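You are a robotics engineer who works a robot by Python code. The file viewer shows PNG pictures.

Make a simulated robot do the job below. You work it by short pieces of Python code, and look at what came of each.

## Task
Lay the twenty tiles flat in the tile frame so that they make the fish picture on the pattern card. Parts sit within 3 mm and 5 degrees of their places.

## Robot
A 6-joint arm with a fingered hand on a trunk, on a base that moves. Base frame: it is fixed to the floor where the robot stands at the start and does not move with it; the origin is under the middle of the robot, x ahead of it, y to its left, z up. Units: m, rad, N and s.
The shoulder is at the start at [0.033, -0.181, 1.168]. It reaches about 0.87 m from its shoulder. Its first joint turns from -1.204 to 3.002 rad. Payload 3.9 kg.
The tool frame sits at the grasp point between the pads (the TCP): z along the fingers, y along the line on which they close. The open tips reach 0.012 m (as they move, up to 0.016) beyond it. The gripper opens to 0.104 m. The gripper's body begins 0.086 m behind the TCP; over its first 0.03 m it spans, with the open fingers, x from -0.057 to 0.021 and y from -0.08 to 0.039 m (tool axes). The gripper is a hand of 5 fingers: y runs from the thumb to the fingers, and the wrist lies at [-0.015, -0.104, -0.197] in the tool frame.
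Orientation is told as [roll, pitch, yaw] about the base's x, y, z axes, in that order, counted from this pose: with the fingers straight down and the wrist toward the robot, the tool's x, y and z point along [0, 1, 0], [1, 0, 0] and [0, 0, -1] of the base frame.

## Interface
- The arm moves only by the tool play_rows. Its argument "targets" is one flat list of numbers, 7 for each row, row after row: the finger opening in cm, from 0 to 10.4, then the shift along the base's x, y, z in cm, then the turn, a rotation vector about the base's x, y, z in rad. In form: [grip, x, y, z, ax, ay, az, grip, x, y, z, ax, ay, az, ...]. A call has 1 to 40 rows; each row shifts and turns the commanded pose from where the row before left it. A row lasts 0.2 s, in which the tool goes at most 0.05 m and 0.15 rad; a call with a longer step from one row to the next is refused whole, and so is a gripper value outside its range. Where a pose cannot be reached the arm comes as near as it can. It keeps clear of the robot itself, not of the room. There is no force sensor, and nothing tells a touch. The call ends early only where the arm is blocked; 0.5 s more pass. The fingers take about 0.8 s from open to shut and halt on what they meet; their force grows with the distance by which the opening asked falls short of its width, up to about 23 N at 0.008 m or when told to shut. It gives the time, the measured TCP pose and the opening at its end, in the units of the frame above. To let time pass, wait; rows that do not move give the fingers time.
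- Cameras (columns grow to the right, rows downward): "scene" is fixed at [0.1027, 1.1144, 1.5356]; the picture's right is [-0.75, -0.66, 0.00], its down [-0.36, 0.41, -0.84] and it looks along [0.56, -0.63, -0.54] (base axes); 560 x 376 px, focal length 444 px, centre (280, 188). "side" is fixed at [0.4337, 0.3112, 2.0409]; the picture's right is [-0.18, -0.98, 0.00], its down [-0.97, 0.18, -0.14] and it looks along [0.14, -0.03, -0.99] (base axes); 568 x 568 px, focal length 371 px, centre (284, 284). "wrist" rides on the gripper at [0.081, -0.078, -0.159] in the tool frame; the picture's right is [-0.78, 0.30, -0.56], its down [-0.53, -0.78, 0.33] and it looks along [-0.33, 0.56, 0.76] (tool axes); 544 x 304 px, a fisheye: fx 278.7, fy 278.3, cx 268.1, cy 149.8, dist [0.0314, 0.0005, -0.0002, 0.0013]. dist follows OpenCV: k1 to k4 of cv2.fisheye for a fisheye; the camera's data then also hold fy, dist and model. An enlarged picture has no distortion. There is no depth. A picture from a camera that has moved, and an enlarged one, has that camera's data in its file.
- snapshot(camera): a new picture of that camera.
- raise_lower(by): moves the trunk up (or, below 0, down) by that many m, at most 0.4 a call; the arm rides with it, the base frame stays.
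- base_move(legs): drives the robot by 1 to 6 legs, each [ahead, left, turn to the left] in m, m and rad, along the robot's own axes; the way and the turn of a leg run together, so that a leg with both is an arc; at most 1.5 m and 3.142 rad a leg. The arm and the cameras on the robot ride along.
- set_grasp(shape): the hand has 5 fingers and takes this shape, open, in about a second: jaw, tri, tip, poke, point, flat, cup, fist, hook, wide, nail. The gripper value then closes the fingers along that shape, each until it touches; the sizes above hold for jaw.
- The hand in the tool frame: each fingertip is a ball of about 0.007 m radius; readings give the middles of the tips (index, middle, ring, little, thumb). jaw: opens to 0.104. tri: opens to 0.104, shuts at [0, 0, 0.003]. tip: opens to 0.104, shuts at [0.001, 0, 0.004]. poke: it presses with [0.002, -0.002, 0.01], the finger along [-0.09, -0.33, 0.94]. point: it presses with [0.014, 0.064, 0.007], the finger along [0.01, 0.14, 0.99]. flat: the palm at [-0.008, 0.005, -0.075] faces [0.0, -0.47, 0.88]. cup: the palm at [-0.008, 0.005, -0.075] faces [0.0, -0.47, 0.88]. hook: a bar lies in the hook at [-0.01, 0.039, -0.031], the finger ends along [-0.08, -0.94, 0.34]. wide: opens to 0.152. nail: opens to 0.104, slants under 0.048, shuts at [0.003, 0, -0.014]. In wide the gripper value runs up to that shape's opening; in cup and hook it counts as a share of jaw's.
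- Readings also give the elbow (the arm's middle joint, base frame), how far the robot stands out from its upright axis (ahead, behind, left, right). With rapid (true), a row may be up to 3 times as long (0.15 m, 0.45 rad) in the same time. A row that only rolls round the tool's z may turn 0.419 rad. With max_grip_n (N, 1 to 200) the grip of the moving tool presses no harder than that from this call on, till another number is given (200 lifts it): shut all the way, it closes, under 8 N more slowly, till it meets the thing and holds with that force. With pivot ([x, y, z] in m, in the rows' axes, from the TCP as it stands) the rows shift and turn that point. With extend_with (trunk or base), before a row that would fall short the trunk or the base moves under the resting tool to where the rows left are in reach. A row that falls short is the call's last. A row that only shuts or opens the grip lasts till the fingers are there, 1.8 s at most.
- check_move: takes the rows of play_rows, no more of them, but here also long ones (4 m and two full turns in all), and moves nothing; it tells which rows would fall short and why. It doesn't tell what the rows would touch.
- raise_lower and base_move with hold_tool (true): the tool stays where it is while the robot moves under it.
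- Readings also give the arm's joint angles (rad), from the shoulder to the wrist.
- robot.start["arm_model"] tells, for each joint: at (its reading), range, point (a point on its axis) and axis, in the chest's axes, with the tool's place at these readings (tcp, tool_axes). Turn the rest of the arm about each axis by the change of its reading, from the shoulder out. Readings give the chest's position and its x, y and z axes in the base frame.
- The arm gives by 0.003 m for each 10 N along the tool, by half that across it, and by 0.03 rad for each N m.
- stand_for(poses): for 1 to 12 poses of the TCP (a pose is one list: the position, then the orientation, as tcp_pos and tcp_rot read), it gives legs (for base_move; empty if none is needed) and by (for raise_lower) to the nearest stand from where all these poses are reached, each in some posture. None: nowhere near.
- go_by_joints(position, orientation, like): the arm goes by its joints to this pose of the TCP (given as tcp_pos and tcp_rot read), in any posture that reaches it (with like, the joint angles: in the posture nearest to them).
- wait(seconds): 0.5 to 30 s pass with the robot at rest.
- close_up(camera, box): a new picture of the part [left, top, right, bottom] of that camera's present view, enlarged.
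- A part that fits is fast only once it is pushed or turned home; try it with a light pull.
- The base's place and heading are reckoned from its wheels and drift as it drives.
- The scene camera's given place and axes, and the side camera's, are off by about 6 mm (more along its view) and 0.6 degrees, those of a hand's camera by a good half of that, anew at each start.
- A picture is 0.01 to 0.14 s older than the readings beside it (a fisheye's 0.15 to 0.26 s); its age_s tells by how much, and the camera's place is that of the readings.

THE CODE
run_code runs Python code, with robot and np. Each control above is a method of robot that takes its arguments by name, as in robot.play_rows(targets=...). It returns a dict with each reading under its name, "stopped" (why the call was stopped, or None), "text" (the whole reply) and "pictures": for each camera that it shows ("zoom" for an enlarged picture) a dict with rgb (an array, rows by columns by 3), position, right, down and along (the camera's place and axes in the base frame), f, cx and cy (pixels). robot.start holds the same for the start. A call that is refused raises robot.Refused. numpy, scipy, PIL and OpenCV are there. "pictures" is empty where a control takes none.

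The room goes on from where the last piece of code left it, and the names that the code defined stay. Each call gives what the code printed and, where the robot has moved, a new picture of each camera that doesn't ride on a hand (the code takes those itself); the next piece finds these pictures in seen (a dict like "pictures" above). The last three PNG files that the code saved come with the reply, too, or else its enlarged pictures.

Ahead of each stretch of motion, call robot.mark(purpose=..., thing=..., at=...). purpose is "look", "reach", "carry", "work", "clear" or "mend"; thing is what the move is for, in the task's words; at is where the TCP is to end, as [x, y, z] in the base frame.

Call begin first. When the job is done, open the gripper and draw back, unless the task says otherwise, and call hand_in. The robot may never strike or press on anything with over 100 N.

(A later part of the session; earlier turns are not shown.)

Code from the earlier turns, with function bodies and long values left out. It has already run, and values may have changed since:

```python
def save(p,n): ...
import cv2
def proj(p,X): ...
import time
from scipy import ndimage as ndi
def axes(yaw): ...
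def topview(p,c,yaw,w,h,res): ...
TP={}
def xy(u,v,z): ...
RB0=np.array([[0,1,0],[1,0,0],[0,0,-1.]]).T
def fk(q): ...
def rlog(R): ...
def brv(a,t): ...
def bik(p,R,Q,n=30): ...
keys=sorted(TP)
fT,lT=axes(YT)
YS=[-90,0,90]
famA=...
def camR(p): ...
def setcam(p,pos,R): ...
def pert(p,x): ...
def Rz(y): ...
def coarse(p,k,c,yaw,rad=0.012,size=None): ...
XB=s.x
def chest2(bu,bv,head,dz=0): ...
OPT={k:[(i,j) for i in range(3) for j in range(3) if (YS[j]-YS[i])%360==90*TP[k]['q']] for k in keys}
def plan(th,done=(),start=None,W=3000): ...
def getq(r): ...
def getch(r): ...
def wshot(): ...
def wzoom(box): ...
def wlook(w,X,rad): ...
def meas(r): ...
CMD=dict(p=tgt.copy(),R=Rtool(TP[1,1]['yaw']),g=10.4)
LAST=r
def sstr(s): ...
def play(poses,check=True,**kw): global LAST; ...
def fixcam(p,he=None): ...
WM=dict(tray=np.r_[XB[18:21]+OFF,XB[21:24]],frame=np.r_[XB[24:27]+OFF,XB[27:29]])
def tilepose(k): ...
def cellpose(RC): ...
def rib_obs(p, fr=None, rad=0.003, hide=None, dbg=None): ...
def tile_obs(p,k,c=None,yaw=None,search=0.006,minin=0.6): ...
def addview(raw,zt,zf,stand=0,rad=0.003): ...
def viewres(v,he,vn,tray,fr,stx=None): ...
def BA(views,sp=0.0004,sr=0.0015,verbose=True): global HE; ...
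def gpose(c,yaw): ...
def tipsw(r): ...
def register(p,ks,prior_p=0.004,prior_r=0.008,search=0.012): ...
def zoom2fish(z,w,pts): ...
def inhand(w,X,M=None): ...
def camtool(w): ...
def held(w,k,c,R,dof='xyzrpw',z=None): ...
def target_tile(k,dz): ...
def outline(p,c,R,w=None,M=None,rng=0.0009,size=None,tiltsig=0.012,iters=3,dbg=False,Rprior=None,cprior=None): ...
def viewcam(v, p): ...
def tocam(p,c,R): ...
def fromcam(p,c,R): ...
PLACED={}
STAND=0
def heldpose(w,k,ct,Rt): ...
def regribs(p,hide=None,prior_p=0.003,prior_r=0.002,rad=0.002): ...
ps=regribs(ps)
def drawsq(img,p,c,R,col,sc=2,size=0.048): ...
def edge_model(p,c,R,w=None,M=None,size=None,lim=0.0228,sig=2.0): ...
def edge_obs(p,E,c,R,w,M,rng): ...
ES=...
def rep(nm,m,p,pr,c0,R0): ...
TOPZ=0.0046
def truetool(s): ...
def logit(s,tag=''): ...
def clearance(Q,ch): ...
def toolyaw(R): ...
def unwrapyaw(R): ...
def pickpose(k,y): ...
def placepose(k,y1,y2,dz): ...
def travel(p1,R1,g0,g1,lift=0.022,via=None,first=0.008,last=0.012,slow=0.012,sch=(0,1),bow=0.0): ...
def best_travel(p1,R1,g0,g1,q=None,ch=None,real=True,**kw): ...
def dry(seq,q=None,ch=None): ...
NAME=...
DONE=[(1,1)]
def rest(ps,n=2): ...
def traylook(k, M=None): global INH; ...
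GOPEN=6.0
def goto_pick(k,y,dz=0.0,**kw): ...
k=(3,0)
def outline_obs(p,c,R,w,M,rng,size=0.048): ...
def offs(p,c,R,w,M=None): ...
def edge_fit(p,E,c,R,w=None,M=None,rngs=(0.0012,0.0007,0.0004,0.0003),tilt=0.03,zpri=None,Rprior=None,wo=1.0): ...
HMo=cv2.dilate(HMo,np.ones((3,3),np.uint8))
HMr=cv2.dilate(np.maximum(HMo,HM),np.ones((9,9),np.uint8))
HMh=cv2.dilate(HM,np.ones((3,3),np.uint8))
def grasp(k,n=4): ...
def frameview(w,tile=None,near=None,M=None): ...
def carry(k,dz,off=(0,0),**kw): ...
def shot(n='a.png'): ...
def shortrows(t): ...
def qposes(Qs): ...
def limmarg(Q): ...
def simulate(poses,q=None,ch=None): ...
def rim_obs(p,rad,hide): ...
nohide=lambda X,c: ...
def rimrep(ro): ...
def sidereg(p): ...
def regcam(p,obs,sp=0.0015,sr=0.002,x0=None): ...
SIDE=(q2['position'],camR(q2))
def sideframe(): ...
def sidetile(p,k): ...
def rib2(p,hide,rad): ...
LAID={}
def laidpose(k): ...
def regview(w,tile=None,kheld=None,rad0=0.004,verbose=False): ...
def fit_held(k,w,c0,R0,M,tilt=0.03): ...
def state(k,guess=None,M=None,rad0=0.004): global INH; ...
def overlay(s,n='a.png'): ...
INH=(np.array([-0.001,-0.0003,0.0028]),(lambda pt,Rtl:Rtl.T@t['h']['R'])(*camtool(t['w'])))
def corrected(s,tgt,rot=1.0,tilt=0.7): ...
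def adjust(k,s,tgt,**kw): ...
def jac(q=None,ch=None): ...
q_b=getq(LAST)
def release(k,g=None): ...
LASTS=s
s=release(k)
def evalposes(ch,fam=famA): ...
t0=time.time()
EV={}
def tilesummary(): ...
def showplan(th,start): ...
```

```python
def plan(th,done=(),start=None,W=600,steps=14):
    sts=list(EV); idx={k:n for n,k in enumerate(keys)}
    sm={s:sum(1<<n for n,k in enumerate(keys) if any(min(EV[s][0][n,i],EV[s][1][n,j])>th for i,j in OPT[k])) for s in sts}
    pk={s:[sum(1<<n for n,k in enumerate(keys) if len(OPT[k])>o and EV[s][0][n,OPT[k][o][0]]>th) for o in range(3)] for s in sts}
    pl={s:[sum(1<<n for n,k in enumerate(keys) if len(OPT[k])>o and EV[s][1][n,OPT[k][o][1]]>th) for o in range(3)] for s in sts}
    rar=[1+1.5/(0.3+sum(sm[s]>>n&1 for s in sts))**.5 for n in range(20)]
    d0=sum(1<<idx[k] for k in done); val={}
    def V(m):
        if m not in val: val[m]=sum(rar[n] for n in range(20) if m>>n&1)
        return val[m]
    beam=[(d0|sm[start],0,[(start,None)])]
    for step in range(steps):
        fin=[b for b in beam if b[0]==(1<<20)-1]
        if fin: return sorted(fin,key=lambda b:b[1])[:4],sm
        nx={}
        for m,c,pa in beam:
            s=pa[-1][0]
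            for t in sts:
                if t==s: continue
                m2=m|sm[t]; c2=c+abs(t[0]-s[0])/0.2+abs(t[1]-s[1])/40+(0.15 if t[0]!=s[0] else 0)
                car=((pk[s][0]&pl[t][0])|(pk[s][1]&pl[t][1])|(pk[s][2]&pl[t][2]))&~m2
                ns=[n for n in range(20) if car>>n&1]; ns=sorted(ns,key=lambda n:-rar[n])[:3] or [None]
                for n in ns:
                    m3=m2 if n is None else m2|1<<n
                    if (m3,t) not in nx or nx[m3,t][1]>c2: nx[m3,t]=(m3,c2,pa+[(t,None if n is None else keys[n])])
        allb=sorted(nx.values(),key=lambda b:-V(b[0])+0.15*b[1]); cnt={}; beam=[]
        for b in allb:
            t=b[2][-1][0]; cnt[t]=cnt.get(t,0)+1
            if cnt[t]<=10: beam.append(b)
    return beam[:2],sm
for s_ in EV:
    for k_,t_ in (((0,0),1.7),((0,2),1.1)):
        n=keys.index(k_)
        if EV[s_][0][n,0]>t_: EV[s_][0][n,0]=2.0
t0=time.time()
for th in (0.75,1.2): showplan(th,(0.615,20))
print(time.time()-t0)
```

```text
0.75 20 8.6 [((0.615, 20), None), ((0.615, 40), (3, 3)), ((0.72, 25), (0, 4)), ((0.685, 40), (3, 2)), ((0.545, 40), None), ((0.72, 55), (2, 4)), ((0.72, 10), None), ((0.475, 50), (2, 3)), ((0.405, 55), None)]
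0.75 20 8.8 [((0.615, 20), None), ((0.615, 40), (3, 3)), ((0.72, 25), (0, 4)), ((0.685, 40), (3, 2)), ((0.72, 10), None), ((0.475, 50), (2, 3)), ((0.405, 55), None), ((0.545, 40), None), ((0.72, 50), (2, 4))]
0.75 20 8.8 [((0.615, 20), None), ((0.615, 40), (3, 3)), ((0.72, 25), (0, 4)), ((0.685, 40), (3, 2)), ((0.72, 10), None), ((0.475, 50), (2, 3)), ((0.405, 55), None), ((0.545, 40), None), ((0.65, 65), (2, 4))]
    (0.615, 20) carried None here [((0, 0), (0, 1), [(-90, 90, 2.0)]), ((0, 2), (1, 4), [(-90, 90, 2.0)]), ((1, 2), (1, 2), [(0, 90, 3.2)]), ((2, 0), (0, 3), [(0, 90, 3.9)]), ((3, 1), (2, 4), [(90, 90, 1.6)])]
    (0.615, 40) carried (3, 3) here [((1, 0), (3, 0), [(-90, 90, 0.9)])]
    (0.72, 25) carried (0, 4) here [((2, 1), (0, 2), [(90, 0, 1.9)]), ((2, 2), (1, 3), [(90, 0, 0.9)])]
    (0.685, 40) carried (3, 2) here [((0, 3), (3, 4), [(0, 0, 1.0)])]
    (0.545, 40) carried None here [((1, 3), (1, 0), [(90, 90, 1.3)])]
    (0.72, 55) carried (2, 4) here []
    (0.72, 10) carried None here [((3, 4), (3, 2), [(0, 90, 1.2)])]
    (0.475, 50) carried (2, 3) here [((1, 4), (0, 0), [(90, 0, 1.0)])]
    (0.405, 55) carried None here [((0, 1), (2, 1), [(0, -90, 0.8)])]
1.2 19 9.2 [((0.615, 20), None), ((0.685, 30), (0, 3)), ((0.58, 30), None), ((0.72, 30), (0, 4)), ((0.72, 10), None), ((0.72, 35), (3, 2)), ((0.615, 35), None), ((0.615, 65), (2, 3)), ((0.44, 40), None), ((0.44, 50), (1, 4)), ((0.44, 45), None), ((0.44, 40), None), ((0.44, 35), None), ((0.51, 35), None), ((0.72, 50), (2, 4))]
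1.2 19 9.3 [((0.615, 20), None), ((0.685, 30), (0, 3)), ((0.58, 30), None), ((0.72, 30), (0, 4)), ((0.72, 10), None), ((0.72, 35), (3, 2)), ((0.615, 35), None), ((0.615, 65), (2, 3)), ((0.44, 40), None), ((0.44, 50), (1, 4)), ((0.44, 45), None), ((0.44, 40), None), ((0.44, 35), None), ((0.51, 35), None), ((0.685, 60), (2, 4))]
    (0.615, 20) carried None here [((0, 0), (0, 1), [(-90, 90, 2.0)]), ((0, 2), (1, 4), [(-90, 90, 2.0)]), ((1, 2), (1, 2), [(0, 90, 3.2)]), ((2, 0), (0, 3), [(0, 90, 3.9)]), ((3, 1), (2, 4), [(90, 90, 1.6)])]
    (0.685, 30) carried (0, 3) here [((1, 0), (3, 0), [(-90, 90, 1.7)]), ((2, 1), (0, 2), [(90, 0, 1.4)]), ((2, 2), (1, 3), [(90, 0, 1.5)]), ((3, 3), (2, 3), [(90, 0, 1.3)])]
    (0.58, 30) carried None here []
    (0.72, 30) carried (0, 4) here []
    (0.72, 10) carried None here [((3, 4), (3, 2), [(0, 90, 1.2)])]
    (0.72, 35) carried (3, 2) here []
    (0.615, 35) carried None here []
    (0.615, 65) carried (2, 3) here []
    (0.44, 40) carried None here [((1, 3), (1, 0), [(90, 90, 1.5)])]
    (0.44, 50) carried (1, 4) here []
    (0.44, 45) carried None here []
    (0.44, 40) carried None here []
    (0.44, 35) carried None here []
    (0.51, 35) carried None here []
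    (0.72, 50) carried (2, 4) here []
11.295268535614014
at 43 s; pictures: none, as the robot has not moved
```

```python
za=robot.close_up(camera='side',box=[205,150,205+568/6,150+568/6])['pictures']['zoom']; za=setcam(za,*SIDE)
zb=robot.close_up(camera='scene',box=[235,90,235+560/4,90+376/3.2])['pictures']['zoom']
zb=pert(zb,XB[6:12]); zb=setcam(zb,ps['position'],camR(ps)) if isinstance(ps,dict) else zb
pt,Rtl=meas(LAST)
im1=cv2.resize(za['rgb'],None,fx=1.6,fy=1.6,interpolation=cv2.INTER_CUBIC); im2=cv2.resize(zb['rgb'],None,fx=1.6,fy=1.6,interpolation=cv2.INTER_CUBIC)
ch=getch(LAST); pp,RR,P,A=fk(getq(LAST)); W=lambda X:ch[0]+ch[1]@X
for p_,im_ in ((za,im1),(zb,im2)):
    for X,r_ in ((pt+Rtl@[0.083,-0.081,-0.165],0.03),(W(P[4]),0.05),(W(P[4]-0.062*A[4]),0.05),(xy(0.69,0.6,1.074),0.008),(xy(0.69,0.45,1.074),0.008),(xy(0.757,0.585,1.074),0.004)):
        u=proj(p_,X)*1.6; cv2.circle(im_,(int(u[0]),int(u[1])),int(r_*p_['f']*1.6/((X-p_['position'])@p_['along'])),(0,255,0),1)
save(im1,'a.png');save(im2,'b.png')
```

```text
at 43 s; pictures: a.png, b.png
```

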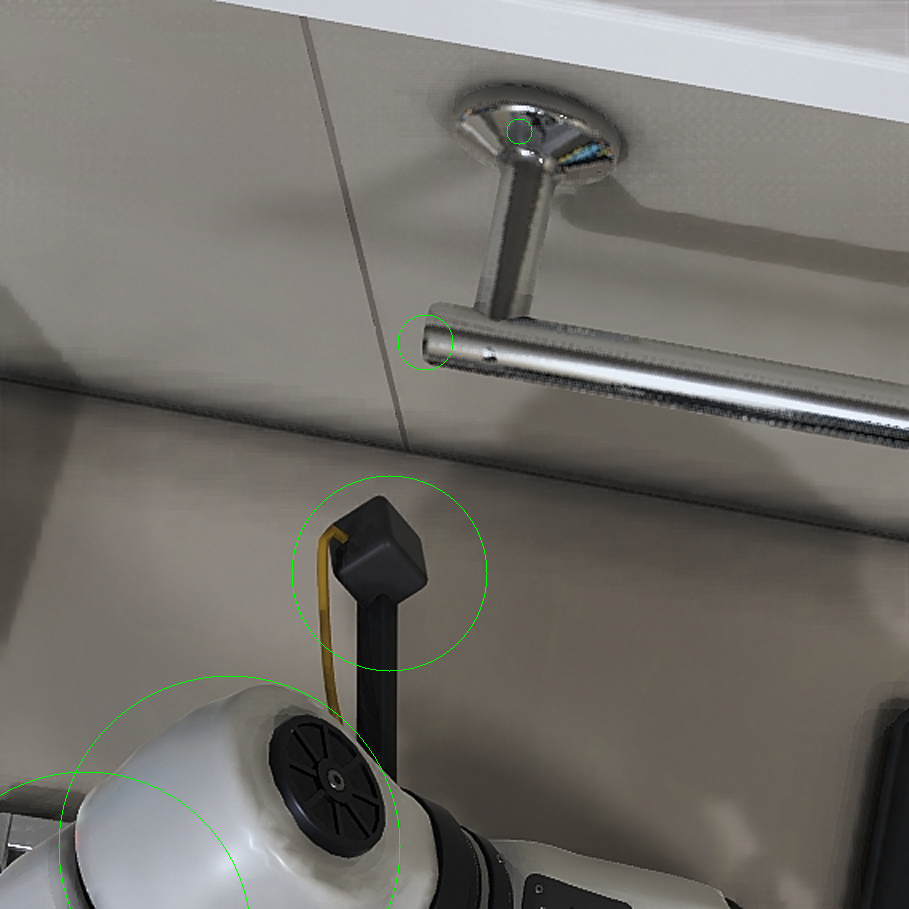

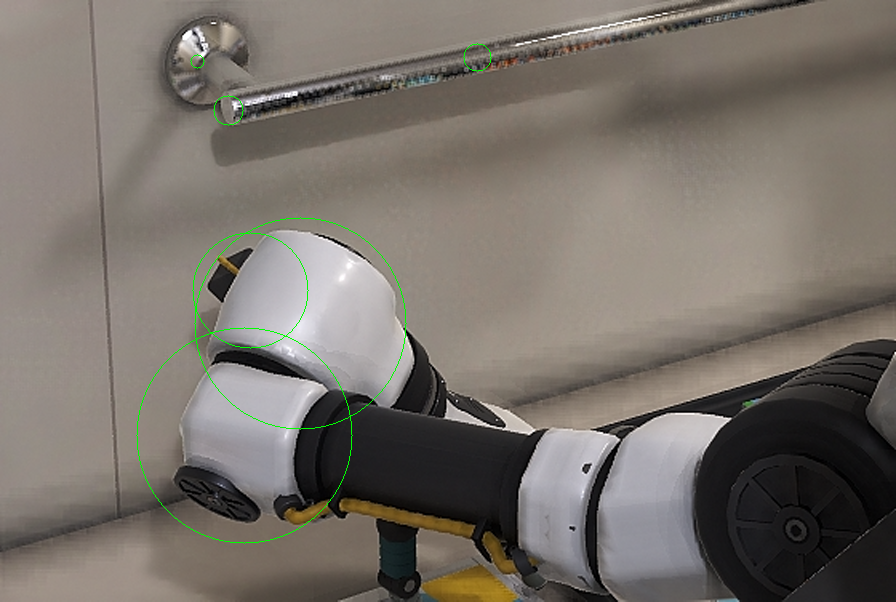

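```python
GOPEN=5.6
def traylook(k,M=None):
    global INH
    M=HMo if M is None else M
    w=wshot(); c,y=tilepose(k); z=wlook(w,c,0.04); pr=fixcam(z)
    c2,sc_=coarse(pr,k,c,y,0.008); c2=c2 if sc_>0.45 else c
    z,pr,h=fit_held(k,w,c2,Rz(y),M,tilt=0.004)
    pt,Rtl=camtool(w); INH=(Rtl.T@(h['c']-pt),Rtl.T@h['R'])
    dy=(rlog(h['R'])[2]-toolyaw(Rtl)+np.pi/4)%(np.pi/2)-np.pi/4
    print('tile in tool mm',np.round(INH[0]*1000,1),'yaw',round(np.degrees(dy),2),'vs model',np.round(Rz(-y)@(h['c']-c)*1000,1),'n',h['n'],'med %.3f'%h['med'],'read-cmd',np.round(Rz(-y)@(pt-CMD['p'])*1000,1))
    im=cv2.resize(z['rgb'],None,fx=1.3,fy=1.3); drawsq(im,pr,h['c'],h['R'],(0,255,0),1.3); save(im,'a.png')
    return dict(w=w,z=z,h=h,dy=dy)
def goto_pick(k,y,dz=0.0,off=(0,0),**kw):
    p,R=pickpose(k,y); p=p+[0,0,dz]+fT*off[0]+lT*off[1]
    ps,s,o=best_travel(p,R,CMD['g'],GOPEN,**kw); print(len(ps),sstr(s),o)
    robot.mark(purpose='reach',thing=NAME[k],at=[float(v) for v in p])
    r=play(rest(ps,1)); print(np.array(r['fingertips'])[[0,1,4]].tolist())
    return traylook(k)
def grasp(k,n=4):
    r=play([(CMD['p'],CMD['R'],0.0)],check=False,max_grip_n=n); print(np.array(r['fingertips'])[[0,1,4]].tolist())
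    return traylook(k,HMh)
def sidecheck(ks=None,n='b.png'):
    p=sideframe(); im=topview(p,WM['frame'][:3]+[0,0,TOPZ],WM['frame'][3],0.3,0.25,0.0003)
    for kk in (DONE if ks is None else ks):
        try:
            h,d,yw=sidetile(p,kk); ok=h['n'][0]>0.6*len(ES[kk]['P']) and h['med']<0.11
            print('side',kk,TP[kk]['cell'],np.round(d[:2],2),round(yw,2),h['n'],'med %.3f'%h['med'],'' if ok else 'UNSURE')
            if ok: LAID[kk]=(d*[1,1,0]/1000,np.radians(yw))
        except Exception as e: print('side',kk,'hidden')
    save(im,n)
k=(0,0); t=goto_pick(k,-90,lift=0.012,last=0.010); sidecheck()
```

```text
7 err 0.000 lim 0.248 clear 0.012 sv 0.055 dq 0.101 ((0, 1), 0)
t 44.8 err mm [ 1.6 -0.8 -0.1] mrad [-0. -1.  3.] grip 0.0564 stopped None
[[0.0089, 0.0348, 0.0043], [-0.0089, 0.0348, 0.0045], [-0.0007, -0.0355, 0.0029]]
tile in tool mm [-3.1 -1.3  3.5] yaw -0.35 vs model [-1.7  1.4  0.2] n (409, 278) med 0.044 read-cmd [1.  1.1 0.3]
side (1, 1) (2, 2) [0.42 0.2 ] 0.51 (881, 359) med 0.077 
side (3, 0) (0, 4) [0.56 0.33] 0.11 (56, 177) med 0.098 UNSURE
at 45 s; pictures: scene, side, a.png, b.png
```

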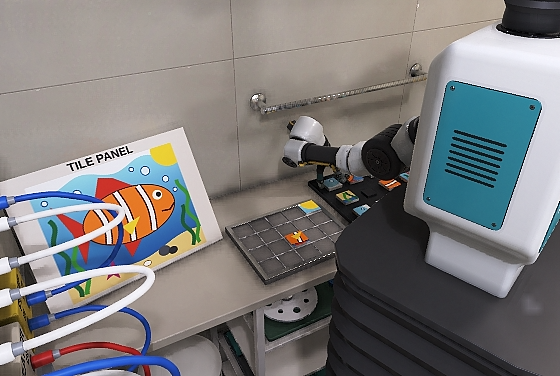

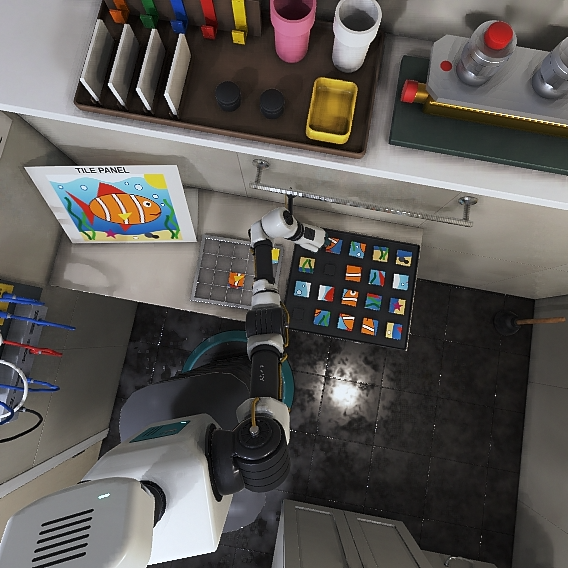

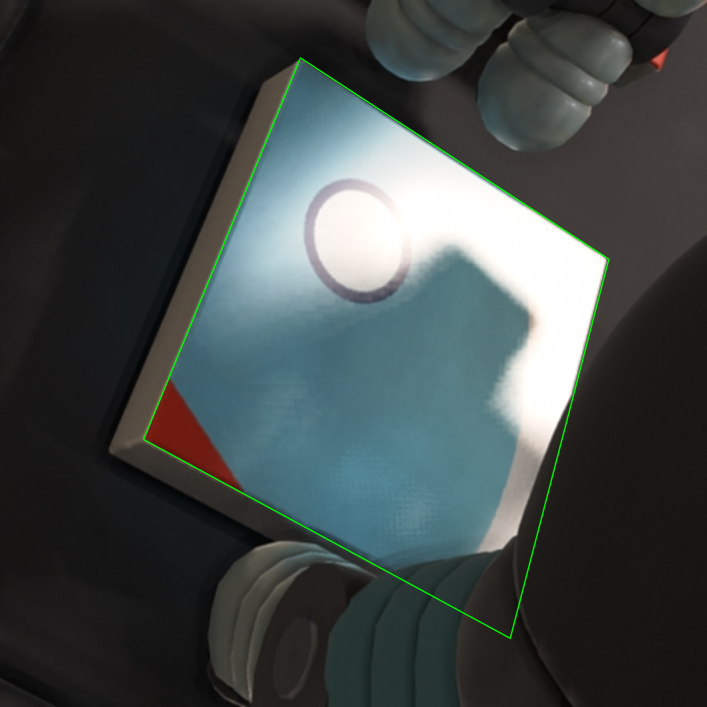

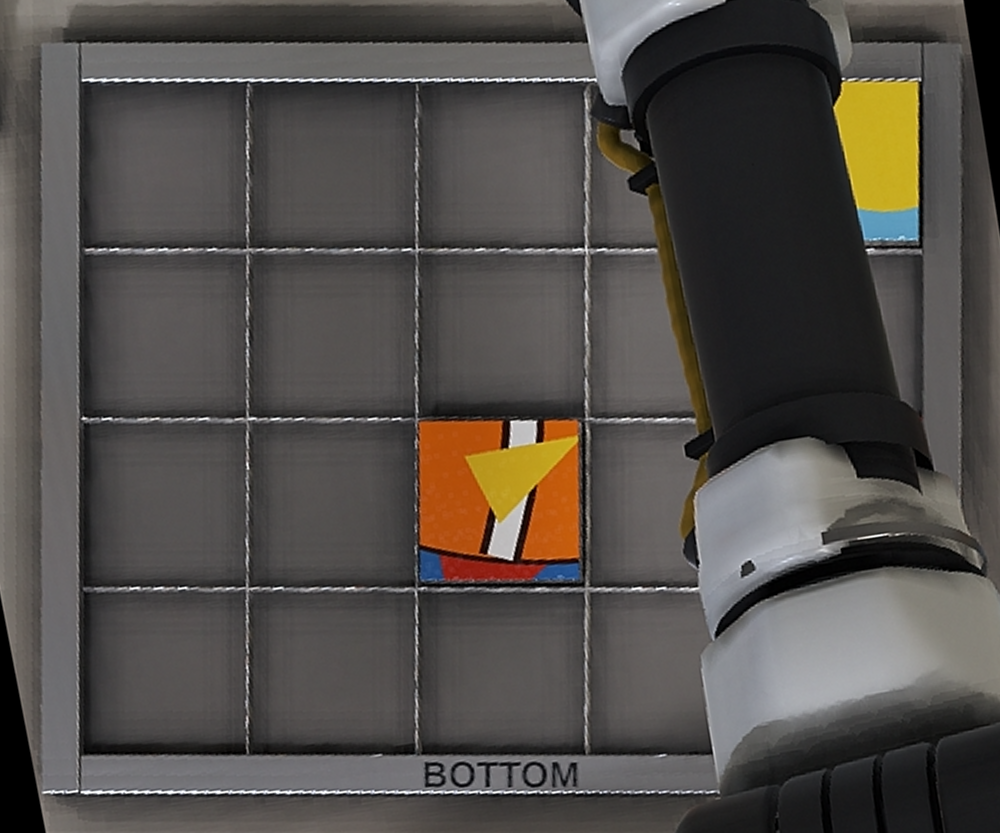

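```python
OBS=[]
_regview=regview
def regview(w,tile=None,kheld=None,rad0=0.004,verbose=False):
    global LASTOB
    cam=fixcam(w)['position']
    def occl(X):
        b=inhand(w,X,HMr)
        if tile is not None:
            c,R=tile
            for dz in (0,-0.004,-0.008):
                P=X+(cam-X)*((c[2]+dz-X[:,2])/(cam[2]-X[:,2]))[:,None]; b|=np.abs(((P-c)@R)[:,:2]).max(1)<0.027
        return b
    def hide(X,cells):
        if np.linalg.norm(X-cam)>0.31 or any(c in PLACED for c in cells): return True
        return occl(X[None]+np.array([[0,0,0],[.004,0,0],[-.004,0,0],[0,.004,0],[0,-.004,0]])).any()
    x=WM['frame']; f,l=axes(x[3]); Xs=np.array([x[:3]+f*a+l*b for a in np.linspace(-.113,.113,14) for b in np.linspace(-.138,.138,16)]); pts=proj(w,Xs[~occl(Xs)])
    zs_=[fixcam(wzoom(b)) for b in ([110,20,260,170],[110,154,260,304],[230,0,380,150],[230,154,380,304],[0,20,140,170],[0,154,140,304],[340,204,440,304],[340,60,480,200],[130,0,240,70]) if ((pts>b[:2])&(pts<b[2:])).all(1).sum()>1]
    tz={}
    cand=[(kk,)+laidpose(kk) for kk in LAID if kk!=kheld]+[(kk,tilepose(kk)[0],Rz(tilepose(kk)[1])) for kk in keys if kk not in DONE and kk!=kheld]
    for kk,c,R in cand:
        u=proj(w,c)
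        if np.linalg.norm(c-cam)<0.29 and (c-cam)@w['along']>0.05 and 5<u[0]<540 and -5<u[1]<312 and (~occl(c+np.array([[a,b,0] for a in(-.016,0,.016) for b in(-.016,0,.016)])@R.T)).sum()>=4:
            z=wlook(w,c,0.038)
            if z is not None: tz[kk]=(fixcam(z),c,R)
    dx=np.zeros(6); p0=fixcam(w)
    for rad in (rad0,0.0013,0.0007):
        ob={}
        for z in zs_:
            q=pert(z,dx)
            for o in rib2(q,hide,rad): ob[o['key']]=o
            for o in rim_obs(q,rad,hide): o['s']=0.0002; o['w']=0.6; ob[o['key']]=o
        ob=list(ob.values()); nr=sum(o['key'][0]=='rib' for o in ob); nm=len(ob)-nr
        for kk,(z,c,R) in tz.items():
            q=pert(z,dx)
            P,Nn,D=edge_obs(q,ES[kk],c,R,None,None,rad); Pw=c+P@R.T
            if len(P)==0: continue
            m=~occl(Pw); m[np.arange(len(m))%8>0]=False
            for P_,N_,D_ in zip(Pw[m],Nn[m]@R.T,D[m]@camR(q)): ob.append(dict(key=('t' if kk in DONE else 'y',kk),P=P_,N=N_,ray=D_,s=0.0001 if kk in DONE else 0.0003,w=0.4 if kk in DONE else 0.25))
        dx,e,cov=regcam(p0,ob)
    for o,ee in zip(ob,e): o['e']=ee
    LASTOB=ob; OBS.append(dict(pos=w['position'],R=camR(w),ob=ob,stand=STAND,WM={a:b.copy() for a,b in WM.items()},dx=dx))
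    info_=dict(ribs=nr,rims=nm,tiles=(len(tz),len(ob)-nr-nm),med=round(float(np.median(np.abs(e)))*1000,3))
    return dx,cov,info_
def overlay(s,n='a.png'):
    z=wzoom([120,70,380,304]); p=setcam(z,s['p']['position'],camR(s['p'])); S_=1.7; im=cv2.resize(z['rgb'],None,fx=S_,fy=S_,interpolation=cv2.INTER_CUBIC)
    drawsq(im,p,s['c'],s['R'],(0,255,0),S_)
    for o in LASTOB:
        u=proj(p,o['P'])*S_
        if np.abs(u).max()<3000: cv2.circle(im,(int(u[0]),int(u[1])),2,(255,0,255) if abs(o['e'])<0.0003 else (255,0,0),-1 if abs(o['e'])<0.0003 else 1)
    save(im,n)
def carry(k,dz,off=(0,0),**kw):
    global LASTS
    ct,Rt_=target_tile(k,dz); f,l=axes(WM['frame'][3])
    R=Rt_@INH[1].T; p=ct+f*off[0]+l*off[1]-R@INH[0]
    ps,s,o=best_travel(p,R,0,0,**kw); print(len(ps),sstr(s),o)
    robot.mark(purpose='carry',thing=NAME[k],at=[float(v) for v in p-[0,0,0.003]])
    r=play(rest(ps,1)); print(np.array(r['fingertips'])[[0,1,4]].tolist())
    s=state(k); logit(s,'hover'); overlay(s); LASTS=s; return s
def adjust(k,s,tgt,rot=1.0,tilt=0.0):
    global LASTS
    if abs(s['dr'][2])<0.5: rot=0
    p,R=corrected(s,tgt,rot=rot,tilt=tilt); dz=CMD['p'][2]-p[2]
    ps=[(p,R,0)] if dz<0.002 else [(p+[0,0,dz*0.6],R,0),(p,R,0)]
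    r=play(rest(ps,2)); print(np.array(r['fingertips'])[[0,1,4]].tolist())
    s=state(k,rad0=0.003); logit(s,'adj'); overlay(s); LASTS=s; return s
t=grasp(k)
assert 1.0<INH[0][2]*1000<5.0
s=carry(k,0.008,lift=0.016)
```

```text
t 46.2 err mm [ 1.4 -1.2 -0.3] mrad [-0. -1.  3.] grip 0.0433 stopped None
[[0.009, 0.0284, 0.0039], [-0.0091, 0.0289, 0.0041], [0.0003, -0.031, 0.0031]]
tile in tool mm [-2.9  0.3 10.8] yaw 0.3 vs model [-1.6 -0.7 -7.3] n (72, 151) med 0.010 read-cmd [1.  0.7 0.1]
Traceback (most recent call last):
  File "code69", line 68, in <module>
    assert 1.0<INH[0][2]*1000<5.0
           ^^^^^^^^^^^^^^^^^^^^^^
AssertionError
at 46 s; pictures: scene, side, a.png
```

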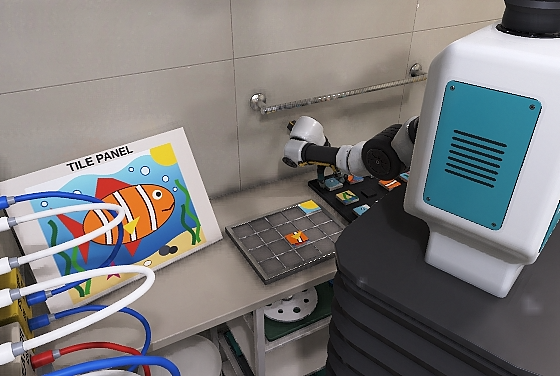

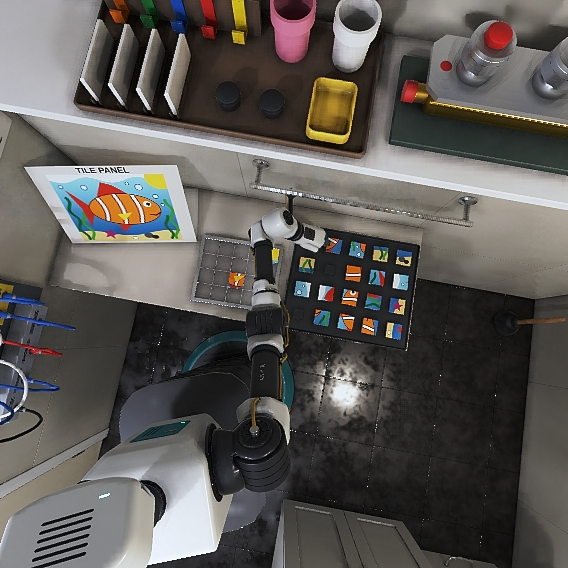

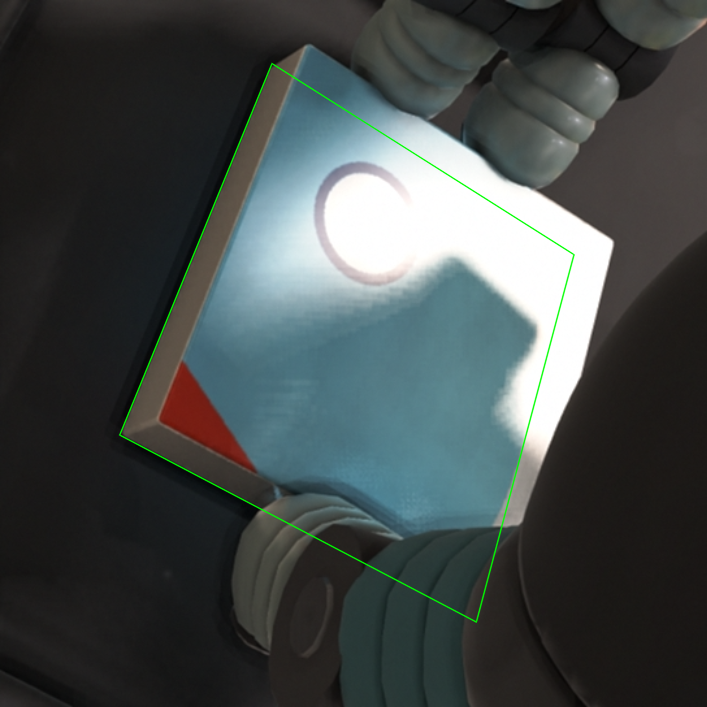

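```python
def search_init(p,E,c,R,w,M,rad=0.007):
    res=0.0003; n=int(0.0255/res+rad/res)+2; g=np.arange(-n,n+1)*res
    L=np.stack([g[:,None]*np.ones(len(g))[None],g[None,:]*np.ones(len(g))[:,None],np.zeros((len(g),len(g)))],-1)
    X=c+L@R.T; u=(proj(p,X)-0.5).astype(np.float32)
    I=cv2.remap(cv2.GaussianBlur(p['rgb'],(0,0),1.0).astype(np.float32),u[...,0],u[...,1],cv2.INTER_LINEAR,borderMode=cv2.BORDER_REPLICATE)
    ok=np.ones(X.shape[:2]) if w is None else (~inhand(w,X,M)).astype(float)
    gx=np.stack([ndi.gaussian_filter(I[...,k],1.3,order=(1,0)) for k in range(3)],-1); gy=np.stack([ndi.gaussian_filter(I[...,k],1.3,order=(0,1)) for k in range(3)],-1)
    nrm=np.sqrt((gx**2).sum(-1)+(gy**2).sum(-1)+5**2); gx*=(ok/nrm)[...,None]; gy*=(ok/nrm)[...,None]
    m=int(rad/res); S_=np.zeros((2*m+1,2*m+1)); st=max(1,len(E['P'])//200); So=S_.copy()
    for P,N_,C in zip(E['P'][::st],E['N'][::st],E['C'][::st]):
        i,j=int(round(P[0]/res))+n,int(round(P[1]/res))+n; sl=(slice(i-m,i+m+1),slice(j-m,j+m+1))
        S_+=np.maximum((gx[sl]*N_[0]+gy[sl]*N_[1])@C,0)**2
    S_/=len(E['P'][::st]); ax,ay=(gx**2).sum(-1),(gy**2).sum(-1); e=int(round(0.024/res))
    for tt in range(-e+4,e-3,4):
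        for sg in(-1,1):
            So+=ax[n+sg*e-m:n+sg*e+m+1,n+tt-m:n+tt+m+1]+ay[n+tt-m:n+tt+m+1,n+sg*e-m:n+sg*e+m+1]
    S_+=0.6*So/(4*len(range(-e+4,e-3,4)))
    i,j=np.unravel_index(S_.argmax(),S_.shape)
    return c+R@np.array([(i-m)*res,(j-m)*res,0]),S_.max()
def fit_held(k,w,c0,R0,M,tilt=0.03):
    z=wlook(w,c0,0.040); pr=fixcam(z); cam=pr['position']; d=(c0-cam)/np.linalg.norm(c0-cam)
    cands=[]
    for dd in (0,-0.004,0.004):
        for dy in (0,-0.03,0.03):
            R_=Rz(dy)@R0; c_,sc_=search_init(pr,ES[k],c0+d*dd,R_,w,M); cands.append((sc_*(1 if dd==0 and dy==0 else 0.98),c_,R_))
    cands.sort(key=lambda x:-x[0]); best=None
    for sc_,c_,R_ in cands[:3]:
        h=edge_fit(pr,ES[k],c_,R_,w,M,rngs=(0.0012,0.0007,0.0004,0.0003),tilt=tilt,Rprior=R0)
        if h is not None:
            h['score']=(h['n'][0]/len(ES[k]['P'])+h['n'][1]/500)/(1+(h['med']/0.1)**2)
            if best is None or h['score']>best['score']: best=h
            if best['n'][0]>0.7*len(ES[k]['P']) and best['med']<0.05: break
    return z,pr,best
def traylook(k,M=None):
    global INH
    M=HMo if M is None else M
    w=wshot(); c,y=tilepose(k)
    z,pr,h=fit_held(k,w,c,Rz(y),M,tilt=0.004)
    pt,Rtl=camtool(w); INH=(Rtl.T@(h['c']-pt),Rtl.T@h['R'])
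    dy=(rlog(h['R'])[2]-toolyaw(Rtl)+np.pi/4)%(np.pi/2)-np.pi/4
    print('tile in tool mm',np.round(INH[0]*1000,1),'yaw',round(np.degrees(dy),2),'vs model',np.round(Rz(-y)@(h['c']-c)*1000,1),'n',h['n'],len(ES[k]['P']),'med %.3f'%h['med'],'read-cmd',np.round(Rz(-y)@(pt-CMD['p'])*1000,1))
    im=cv2.resize(z['rgb'],None,fx=1.3,fy=1.3); drawsq(im,pr,h['c'],h['R'],(0,255,0),1.3); save(im,'c.png')
    return dict(w=w,z=z,h=h,dy=dy)
t=traylook(k,HMh)
assert 1.0<INH[0][2]*1000<5.0
s=carry(k,0.008,lift=0.016)
```

```text
tile in tool mm [-3.1  0.6  2.7] yaw 0.1 vs model [-1.8 -0.9  0.8] n (347, 182) 493 med 0.048 read-cmd [1.  0.7 0.1]
27 err 0.000 lim 0.379 clear 0.012 sv 0.060 dq 0.155 ((0, 1), 0)
t 52.0 err mm [ 0.2 -0.  -0.3] mrad [-3.  4.  1.] grip 0.043 stopped None
[[0.009, 0.0284, 0.0039], [-0.0091, 0.0289, 0.0041], [0.0003, -0.031, 0.0031]]
TILE-CELL mm [ 0.64 -3.15  9.09] deg [-0.06  0.2  -0.56] | n (465, 173) med 0.033 inhand [-2.8 -0.1  2.9] 
    {'ribs': 35, 'rims': 37, 'tiles': (1, 111), 'med': 0.057} sig [0.03 0.05 0.09] dx [-0.4 -1.1  2.8  2.2  0.4  2.1]
   true-cmd [ 0.94 -2.45  1.31] [-1.6  0.9  3.2]
at 52 s; pictures: scene, side, c.png, a.png
```

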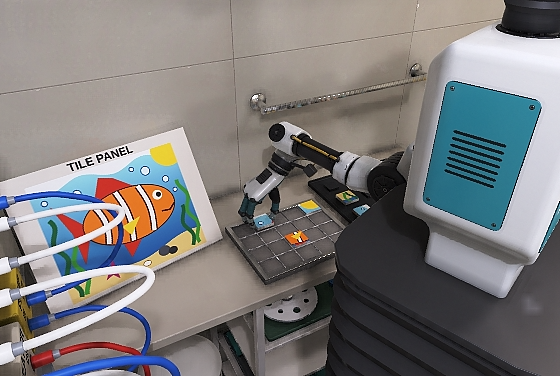

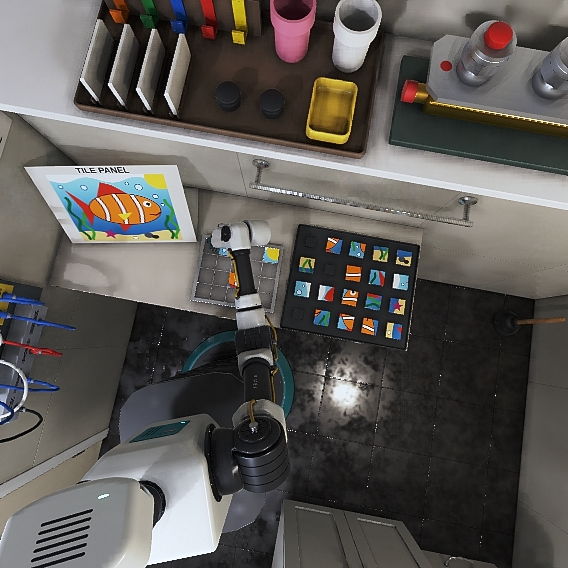

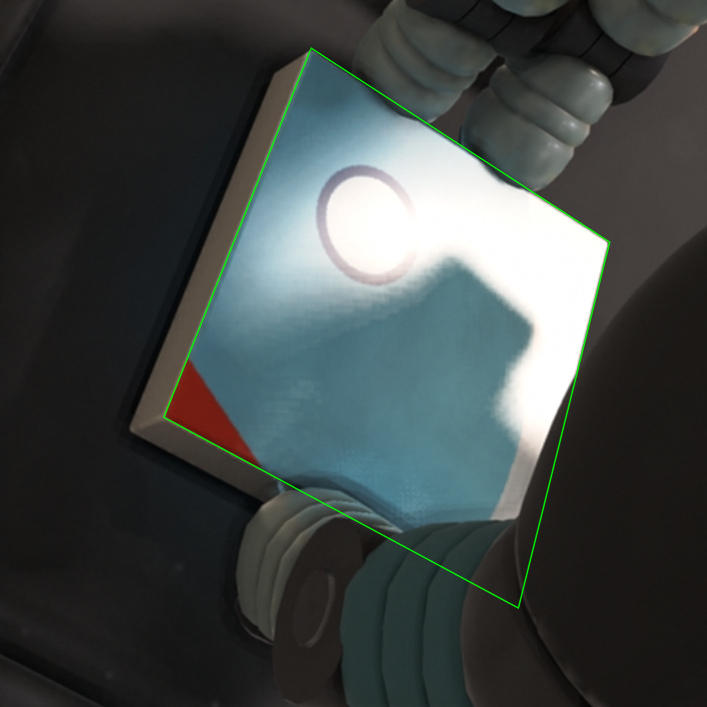

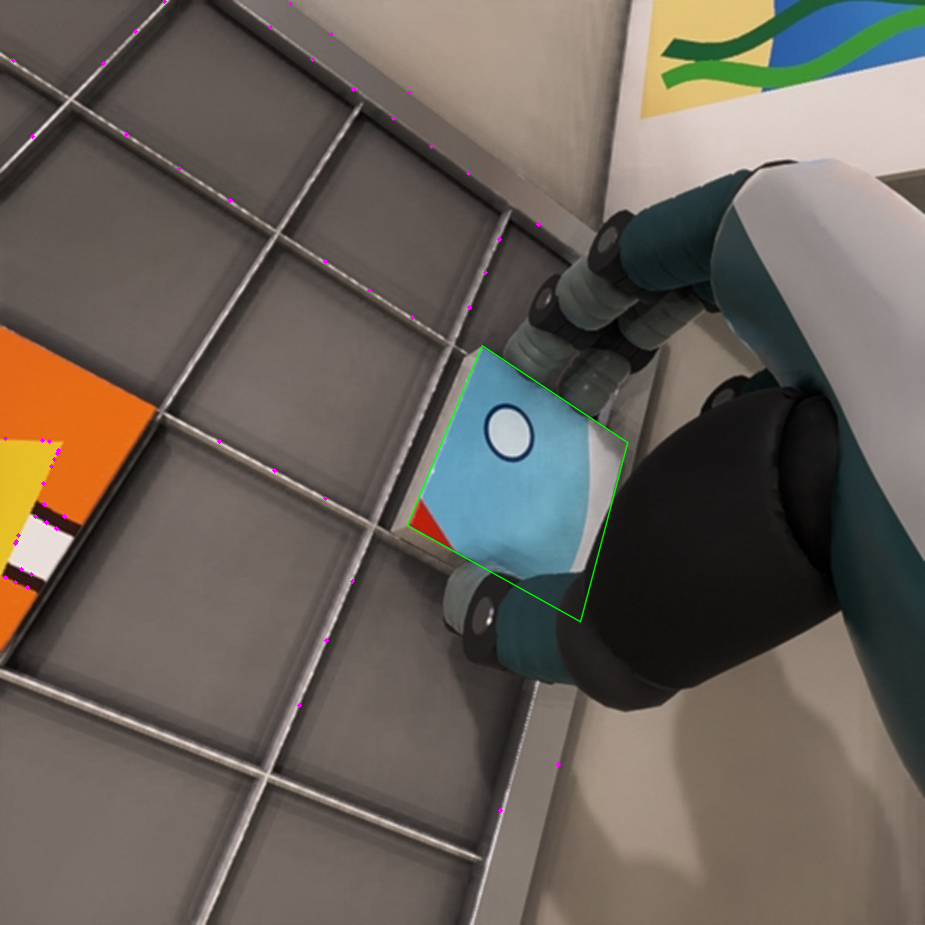

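```python
sidecheck([(3,0)])
s=adjust(k,s,(-0.3,0,4.2))
```

```text
side (3, 0) (0, 4) [0.54 0.35] 0.07 (245, 380) med 0.082 
t 52.8 err mm [ 0.6 -0.1  0.9] mrad [-1.  2. -1.] grip 0.043 stopped None
[[0.009, 0.0284, 0.0039], [-0.0091, 0.0289, 0.0041], [0.0003, -0.031, 0.0031]]
TILE-CELL mm [-0.26 -0.08  2.96] deg [ 0.03  0.26 -0.13] | n (465, 171) med 0.034 inhand [-2.8 -0.1  3. ] 
    {'ribs': 32, 'rims': 38, 'tiles': (1, 111), 'med': 0.056} sig [0.03 0.05 0.09] dx [ 0.4 -0.2 -0.7  0.6  1.5  1.8]
   true-cmd [ 0.99 -2.57  0.13] [-0.   1.3  0.9]
at 53 s; pictures: scene, side, b.png, a.png
```

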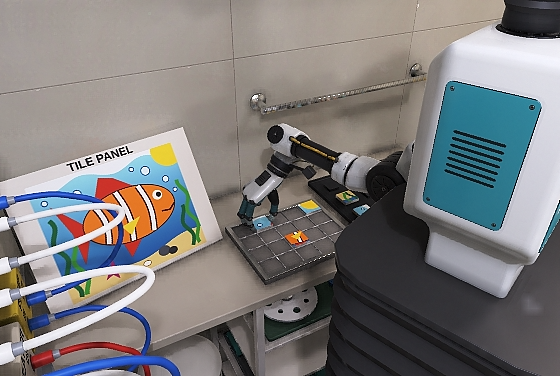

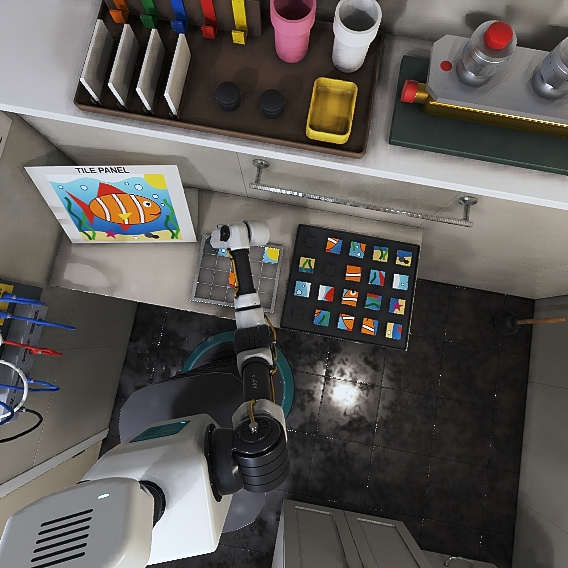

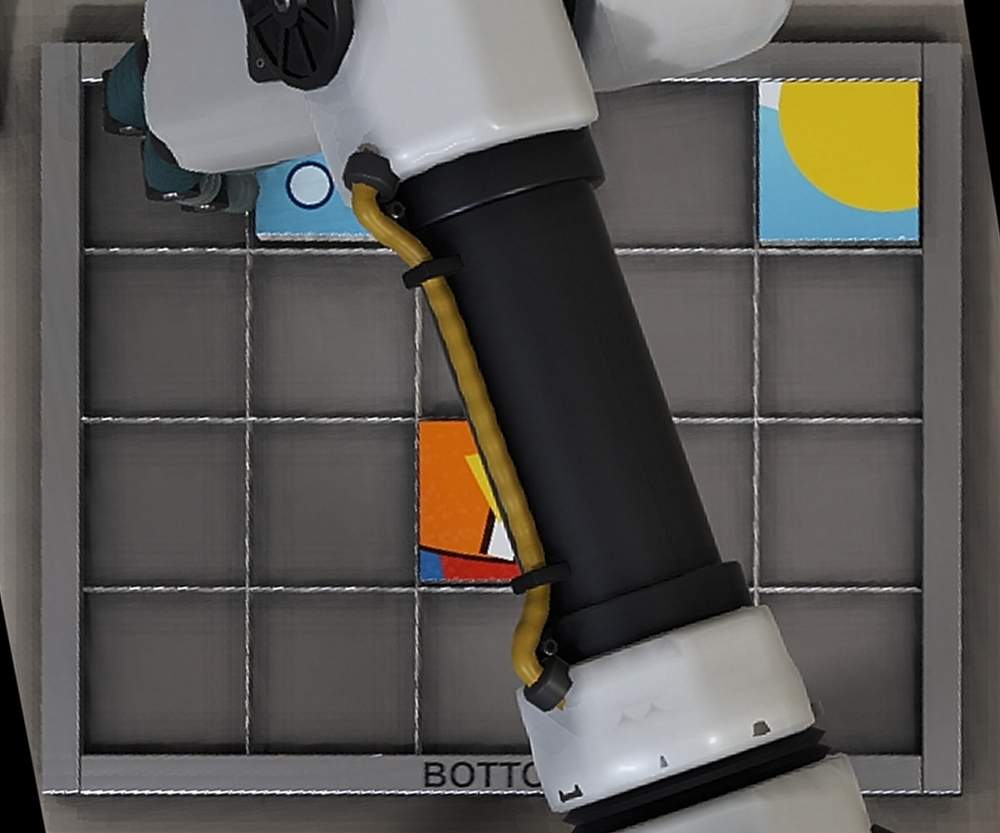

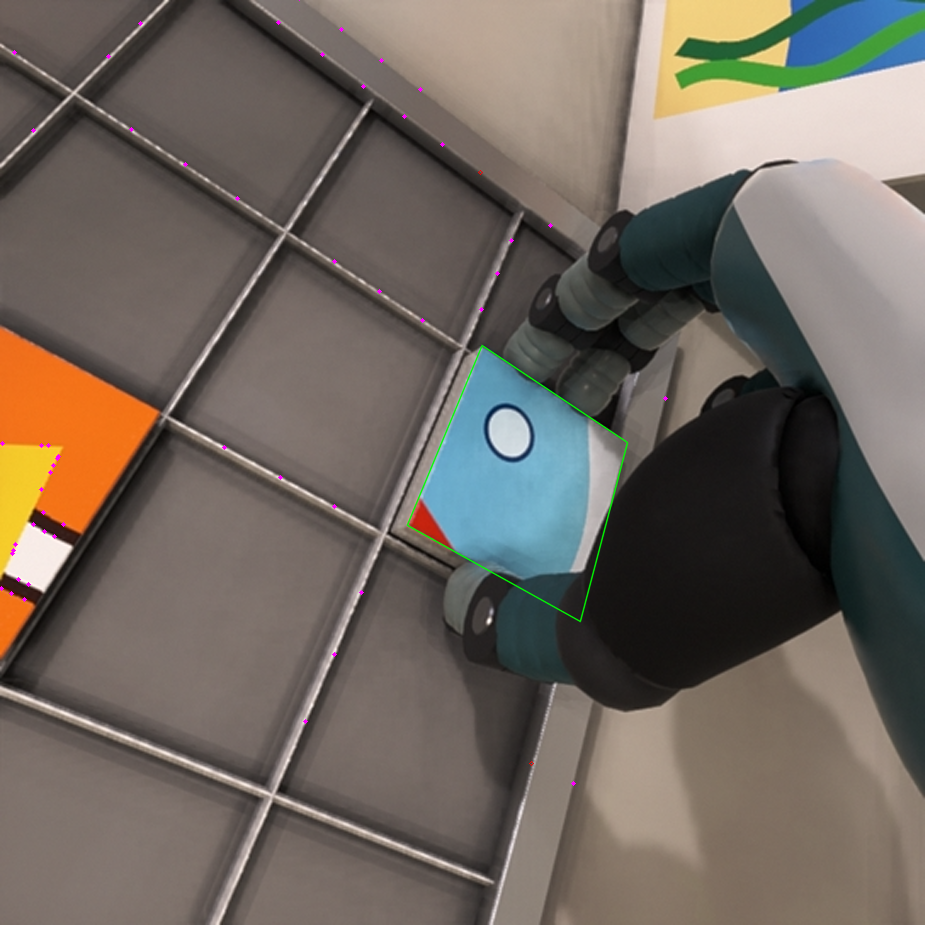

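```python
def finish(k):
    s=release(k)
    flat=np.abs(s['dr'][:2]).max()<1.2 and abs(s['d'][2])<1.0
    print('FLAT' if flat else 'NOT FLAT?')
    PLACED[TP[k]['cell']]=k
    if k not in DONE: DONE.append(k)
    return s
s=finish(k)
def table(sts):
    print(' '*22+''.join('%14s'%str(s) for s in sts))
    for n,k in enumerate(keys):
        if k in DONE: continue
        for i,j in OPT[k]:
            if max(EV[s][0][n,i] for s in EV)<0.5 or max(EV[s][1][n,j] for s in EV)<0.5: continue
            fm=lambda v:'%4.1f'%v if v>0.3 else '  - '
            print('%s>%s %4d%4d'%(k,TP[k]['cell'],YS[i],YS[j])+''.join('     %s|%s'%(fm(EV[s][0][n,i]),fm(EV[s][1][n,j])) for s in sts))
table([(0.615,10),(0.615,20),(0.615,30),(0.615,45),(0.615,60),(0.685,15),(0.685,30),(0.685,45),(0.51,35),(0.475,50)])
```

```text
t 54.2 err mm [ 0.6 -0.6 -0.5] mrad [-0.  4. -1.] grip 0.0572 stopped None
[[0.0095, 0.036, 0.0054], [-0.0091, 0.0353, 0.004], [-0.0004, -0.0362, 0.0031]]
TILE-CELL mm [-0.26 -0.12 -0.03] deg [-0.46  0.12  0.21] | n (479, 296) med 0.035 inhand [-2.8 -0.   5.3] 
    {'ribs': 32, 'rims': 38, 'tiles': (1, 111), 'med': 0.059} sig [0.03 0.05 0.09] dx [ 0.2 -0.7  0.1  1.3  1.1  2.3]
   true-cmd [ 1.01 -2.7  -0.46] [-0.2  1.8  0.7]
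FLAT
                         (0.615, 10)   (0.615, 20)   (0.615, 30)   (0.615, 45)   (0.615, 60)   (0.685, 15)   (0.685, 30)   (0.685, 45)    (0.51, 35)   (0.475, 50)
(0, 1)>(2, 1)    0 -90      4.3|  -       4.4|  -       3.6|  -        - |  -        - |  -       3.6|  -       2.6|  -        - |  -       4.5|  -       2.0|  - 
(0, 2)>(1, 4)  -90  90       - | 4.3      2.0| 4.7      2.0| 4.2      2.0| 1.6       - |  -        - | 4.2      2.0| 3.4      2.0|  -       2.0| 4.8      2.0| 3.6
(0, 3)>(3, 4)  -90 -90       - |  -       1.0|  -       2.1|  -       1.8|  -        - |  -        - |  -        - |  -       1.4|  -       2.7|  -       1.9|  - 
(0, 3)>(3, 4)    0   0      1.7|  -       2.2|  -       1.6|  -        - | 3.6       - | 1.1       - |  -       0.8| 3.6      0.8| 1.6      1.7|  -        - |  - 
(0, 4)>(3, 3)    0   0       - |  -        - |  -       0.8|  -       0.8|  -        - | 3.5       - |  -        - |  -        - | 3.3      1.1|  -        - |  - 
(1, 0)>(3, 0)  -90  90      3.9|  -       3.1|  -       1.8|  -       1.0| 4.1       - | 3.3      4.2|  -       2.4| 1.7      2.2| 3.5      0.9|  -        - |  - 
(1, 0)>(3, 0)   90 -90      2.7|  -       3.2|  -       3.0|  -        - |  -        - |  -       2.2|  -       2.5|  -        - |  -       3.6|  -       1.3|  - 
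(1, 2)>(1, 2)  -90   0      3.9|  -       4.2|  -       3.4|  -        - | 3.5       - | 3.5      3.6|  -       2.9| 1.0       - | 4.1      1.8|  -       2.0|  - 
(1, 2)>(1, 2)    0  90      4.3| 2.0      3.2| 5.0      0.6| 5.2       - | 3.7       - |  -       3.0| 4.8       - | 4.5       - | 2.4      1.5| 5.3       - | 4.8
(1, 3)>(1, 0)  -90 -90      3.2|  -       3.5|  -       2.8|  -        - |  -        - |  -       2.6|  -       2.4|  -        - |  -       3.0|  -        - |  - 
(1, 3)>(1, 0)    0   0      3.3|  -       2.1|  -        - |  -        - |  -        - | 4.4      2.2|  -        - |  -        - | 0.8       - |  -        - |  - 
(1, 3)>(1, 0)   90  90       - |  -        - | 0.6       - | 5.2       - | 4.8       - | 3.4       - | 2.3       - | 5.3       - | 4.1      1.8| 2.8       - | 5.1
(1, 4)>(0, 0)   90   0       - |  -        - |  -        - |  -        - | 2.0       - | 4.4       - |  -        - |  -        - | 4.2       - |  -       1.0| 1.7
(2, 0)>(0, 3)  -90   0      0.4|  -       2.1|  -       0.7| 2.6       - | 4.6       - | 2.2      2.9| 2.2      1.2| 5.1      1.3| 3.4       - |  -        - | 3.7
(2, 0)>(0, 3)    0  90      3.5| 3.1      4.4| 3.9      3.1| 4.3       - | 3.3       - |  -       4.2| 3.4      1.0| 3.8       - | 2.2      4.3| 4.5      3.4| 4.4
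(2, 1)>(0, 2)    0 -90      4.6|  -       3.2|  -       0.4| 2.3       - |  -        - |  -       2.9|  -        - | 2.0       - |  -       2.8| 1.0      0.8| 1.2
(2, 1)>(0, 2)   90   0      3.5|  -       3.0|  -       1.4|  -        - | 5.0       - | 3.4      2.7|  -       1.4| 3.6       - | 4.3      1.3|  -        - | 3.3
(2, 2)>(1, 3)    0 -90      4.1|  -       1.5|  -        - | 1.2       - |  -        - |  -       1.7|  -        - | 1.1       - |  -        - |  -        - |  - 
(2, 2)>(1, 3)   90   0      2.7|  -       2.4|  -       1.3|  -        - | 4.4       - | 2.5      1.6|  -       1.5| 4.8       - | 3.2       - |  -        - |  - 
(2, 3)>(2, 0)    0 -90      2.8|  -        - |  -        - |  -        - |  -        - |  -       1.1|  -        - |  -        - |  -        - |  -        - | 0.8
(2, 3)>(2, 0)   90   0      0.8|  -       1.5|  -       1.5|  -        - |  -        - |  -        - |  -        - |  -        - |  -        - |  -        - |  - 
(2, 4)>(3, 1)    0 -90      2.1|  -        - |  -        - |  -        - |  -        - |  -       1.5|  -        - |  -        - |  -        - |  -        - |  - 
(2, 4)>(3, 1)   90   0       - |  -        - |  -        - |  -        - |  -        - |  -        - |  -        - |  -        - |  -       1.3|  -        - |  - 
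(3, 1)>(2, 4)  -90 -90       - |  -       1.8|  -       1.1|  -        - |  -        - |  -       2.8|  -       1.9| 0.6       - |  -        - |  -        - |  - 
(3, 1)>(2, 4)    0   0      3.6|  -       1.9|  -        - | 1.3       - | 3.5       - | 0.9      0.9| 1.1       - | 3.9       - | 1.9      2.7|  -       0.7|  - 
(3, 1)>(2, 4)   90  90      3.4| 3.9      1.6| 4.7       - | 3.7       - |  -        - |  -       2.2| 4.6       - | 2.8       - |  -        - | 4.3       - | 3.4
(3, 2)>(1, 1)    0 -90      2.3|  -        - |  -        - |  -        - |  -        - |  -        - |  -        - |  -        - |  -        - |  -        - | 0.9
(3, 2)>(1, 1)   90   0      2.8|  -       1.1|  -        - |  -        - |  -        - | 4.3      2.0|  -        - |  -        - | 4.7       - |  -        - |  - 
(3, 3)>(2, 3)    0 -90      0.5|  -        - |  -        - |  -        - |  -        - |  -        - |  -        - |  -        - |  -        - |  -        - |  - 
(3, 3)>(2, 3)   90   0      2.4|  -       1.5|  -        - |  -        - | 3.6       - | 3.0      1.3|  -       1.3| 3.1       - | 3.1       - |  -        - |  - 
(3, 4)>(3, 2)  -90   0      3.3|  -       0.7|  -        - |  -        - |  -        - |  -       2.0|  -        - |  -        - | 0.8       - |  -        - |  - 
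(3, 4)>(3, 2)    0  90       - |  -        - |  -        - | 4.1       - | 3.1       - | 0.6       - | 3.2       - | 3.5       - | 1.7       - |  -        - | 4.2
at 54 s; pictures: scene, side, a.png
```

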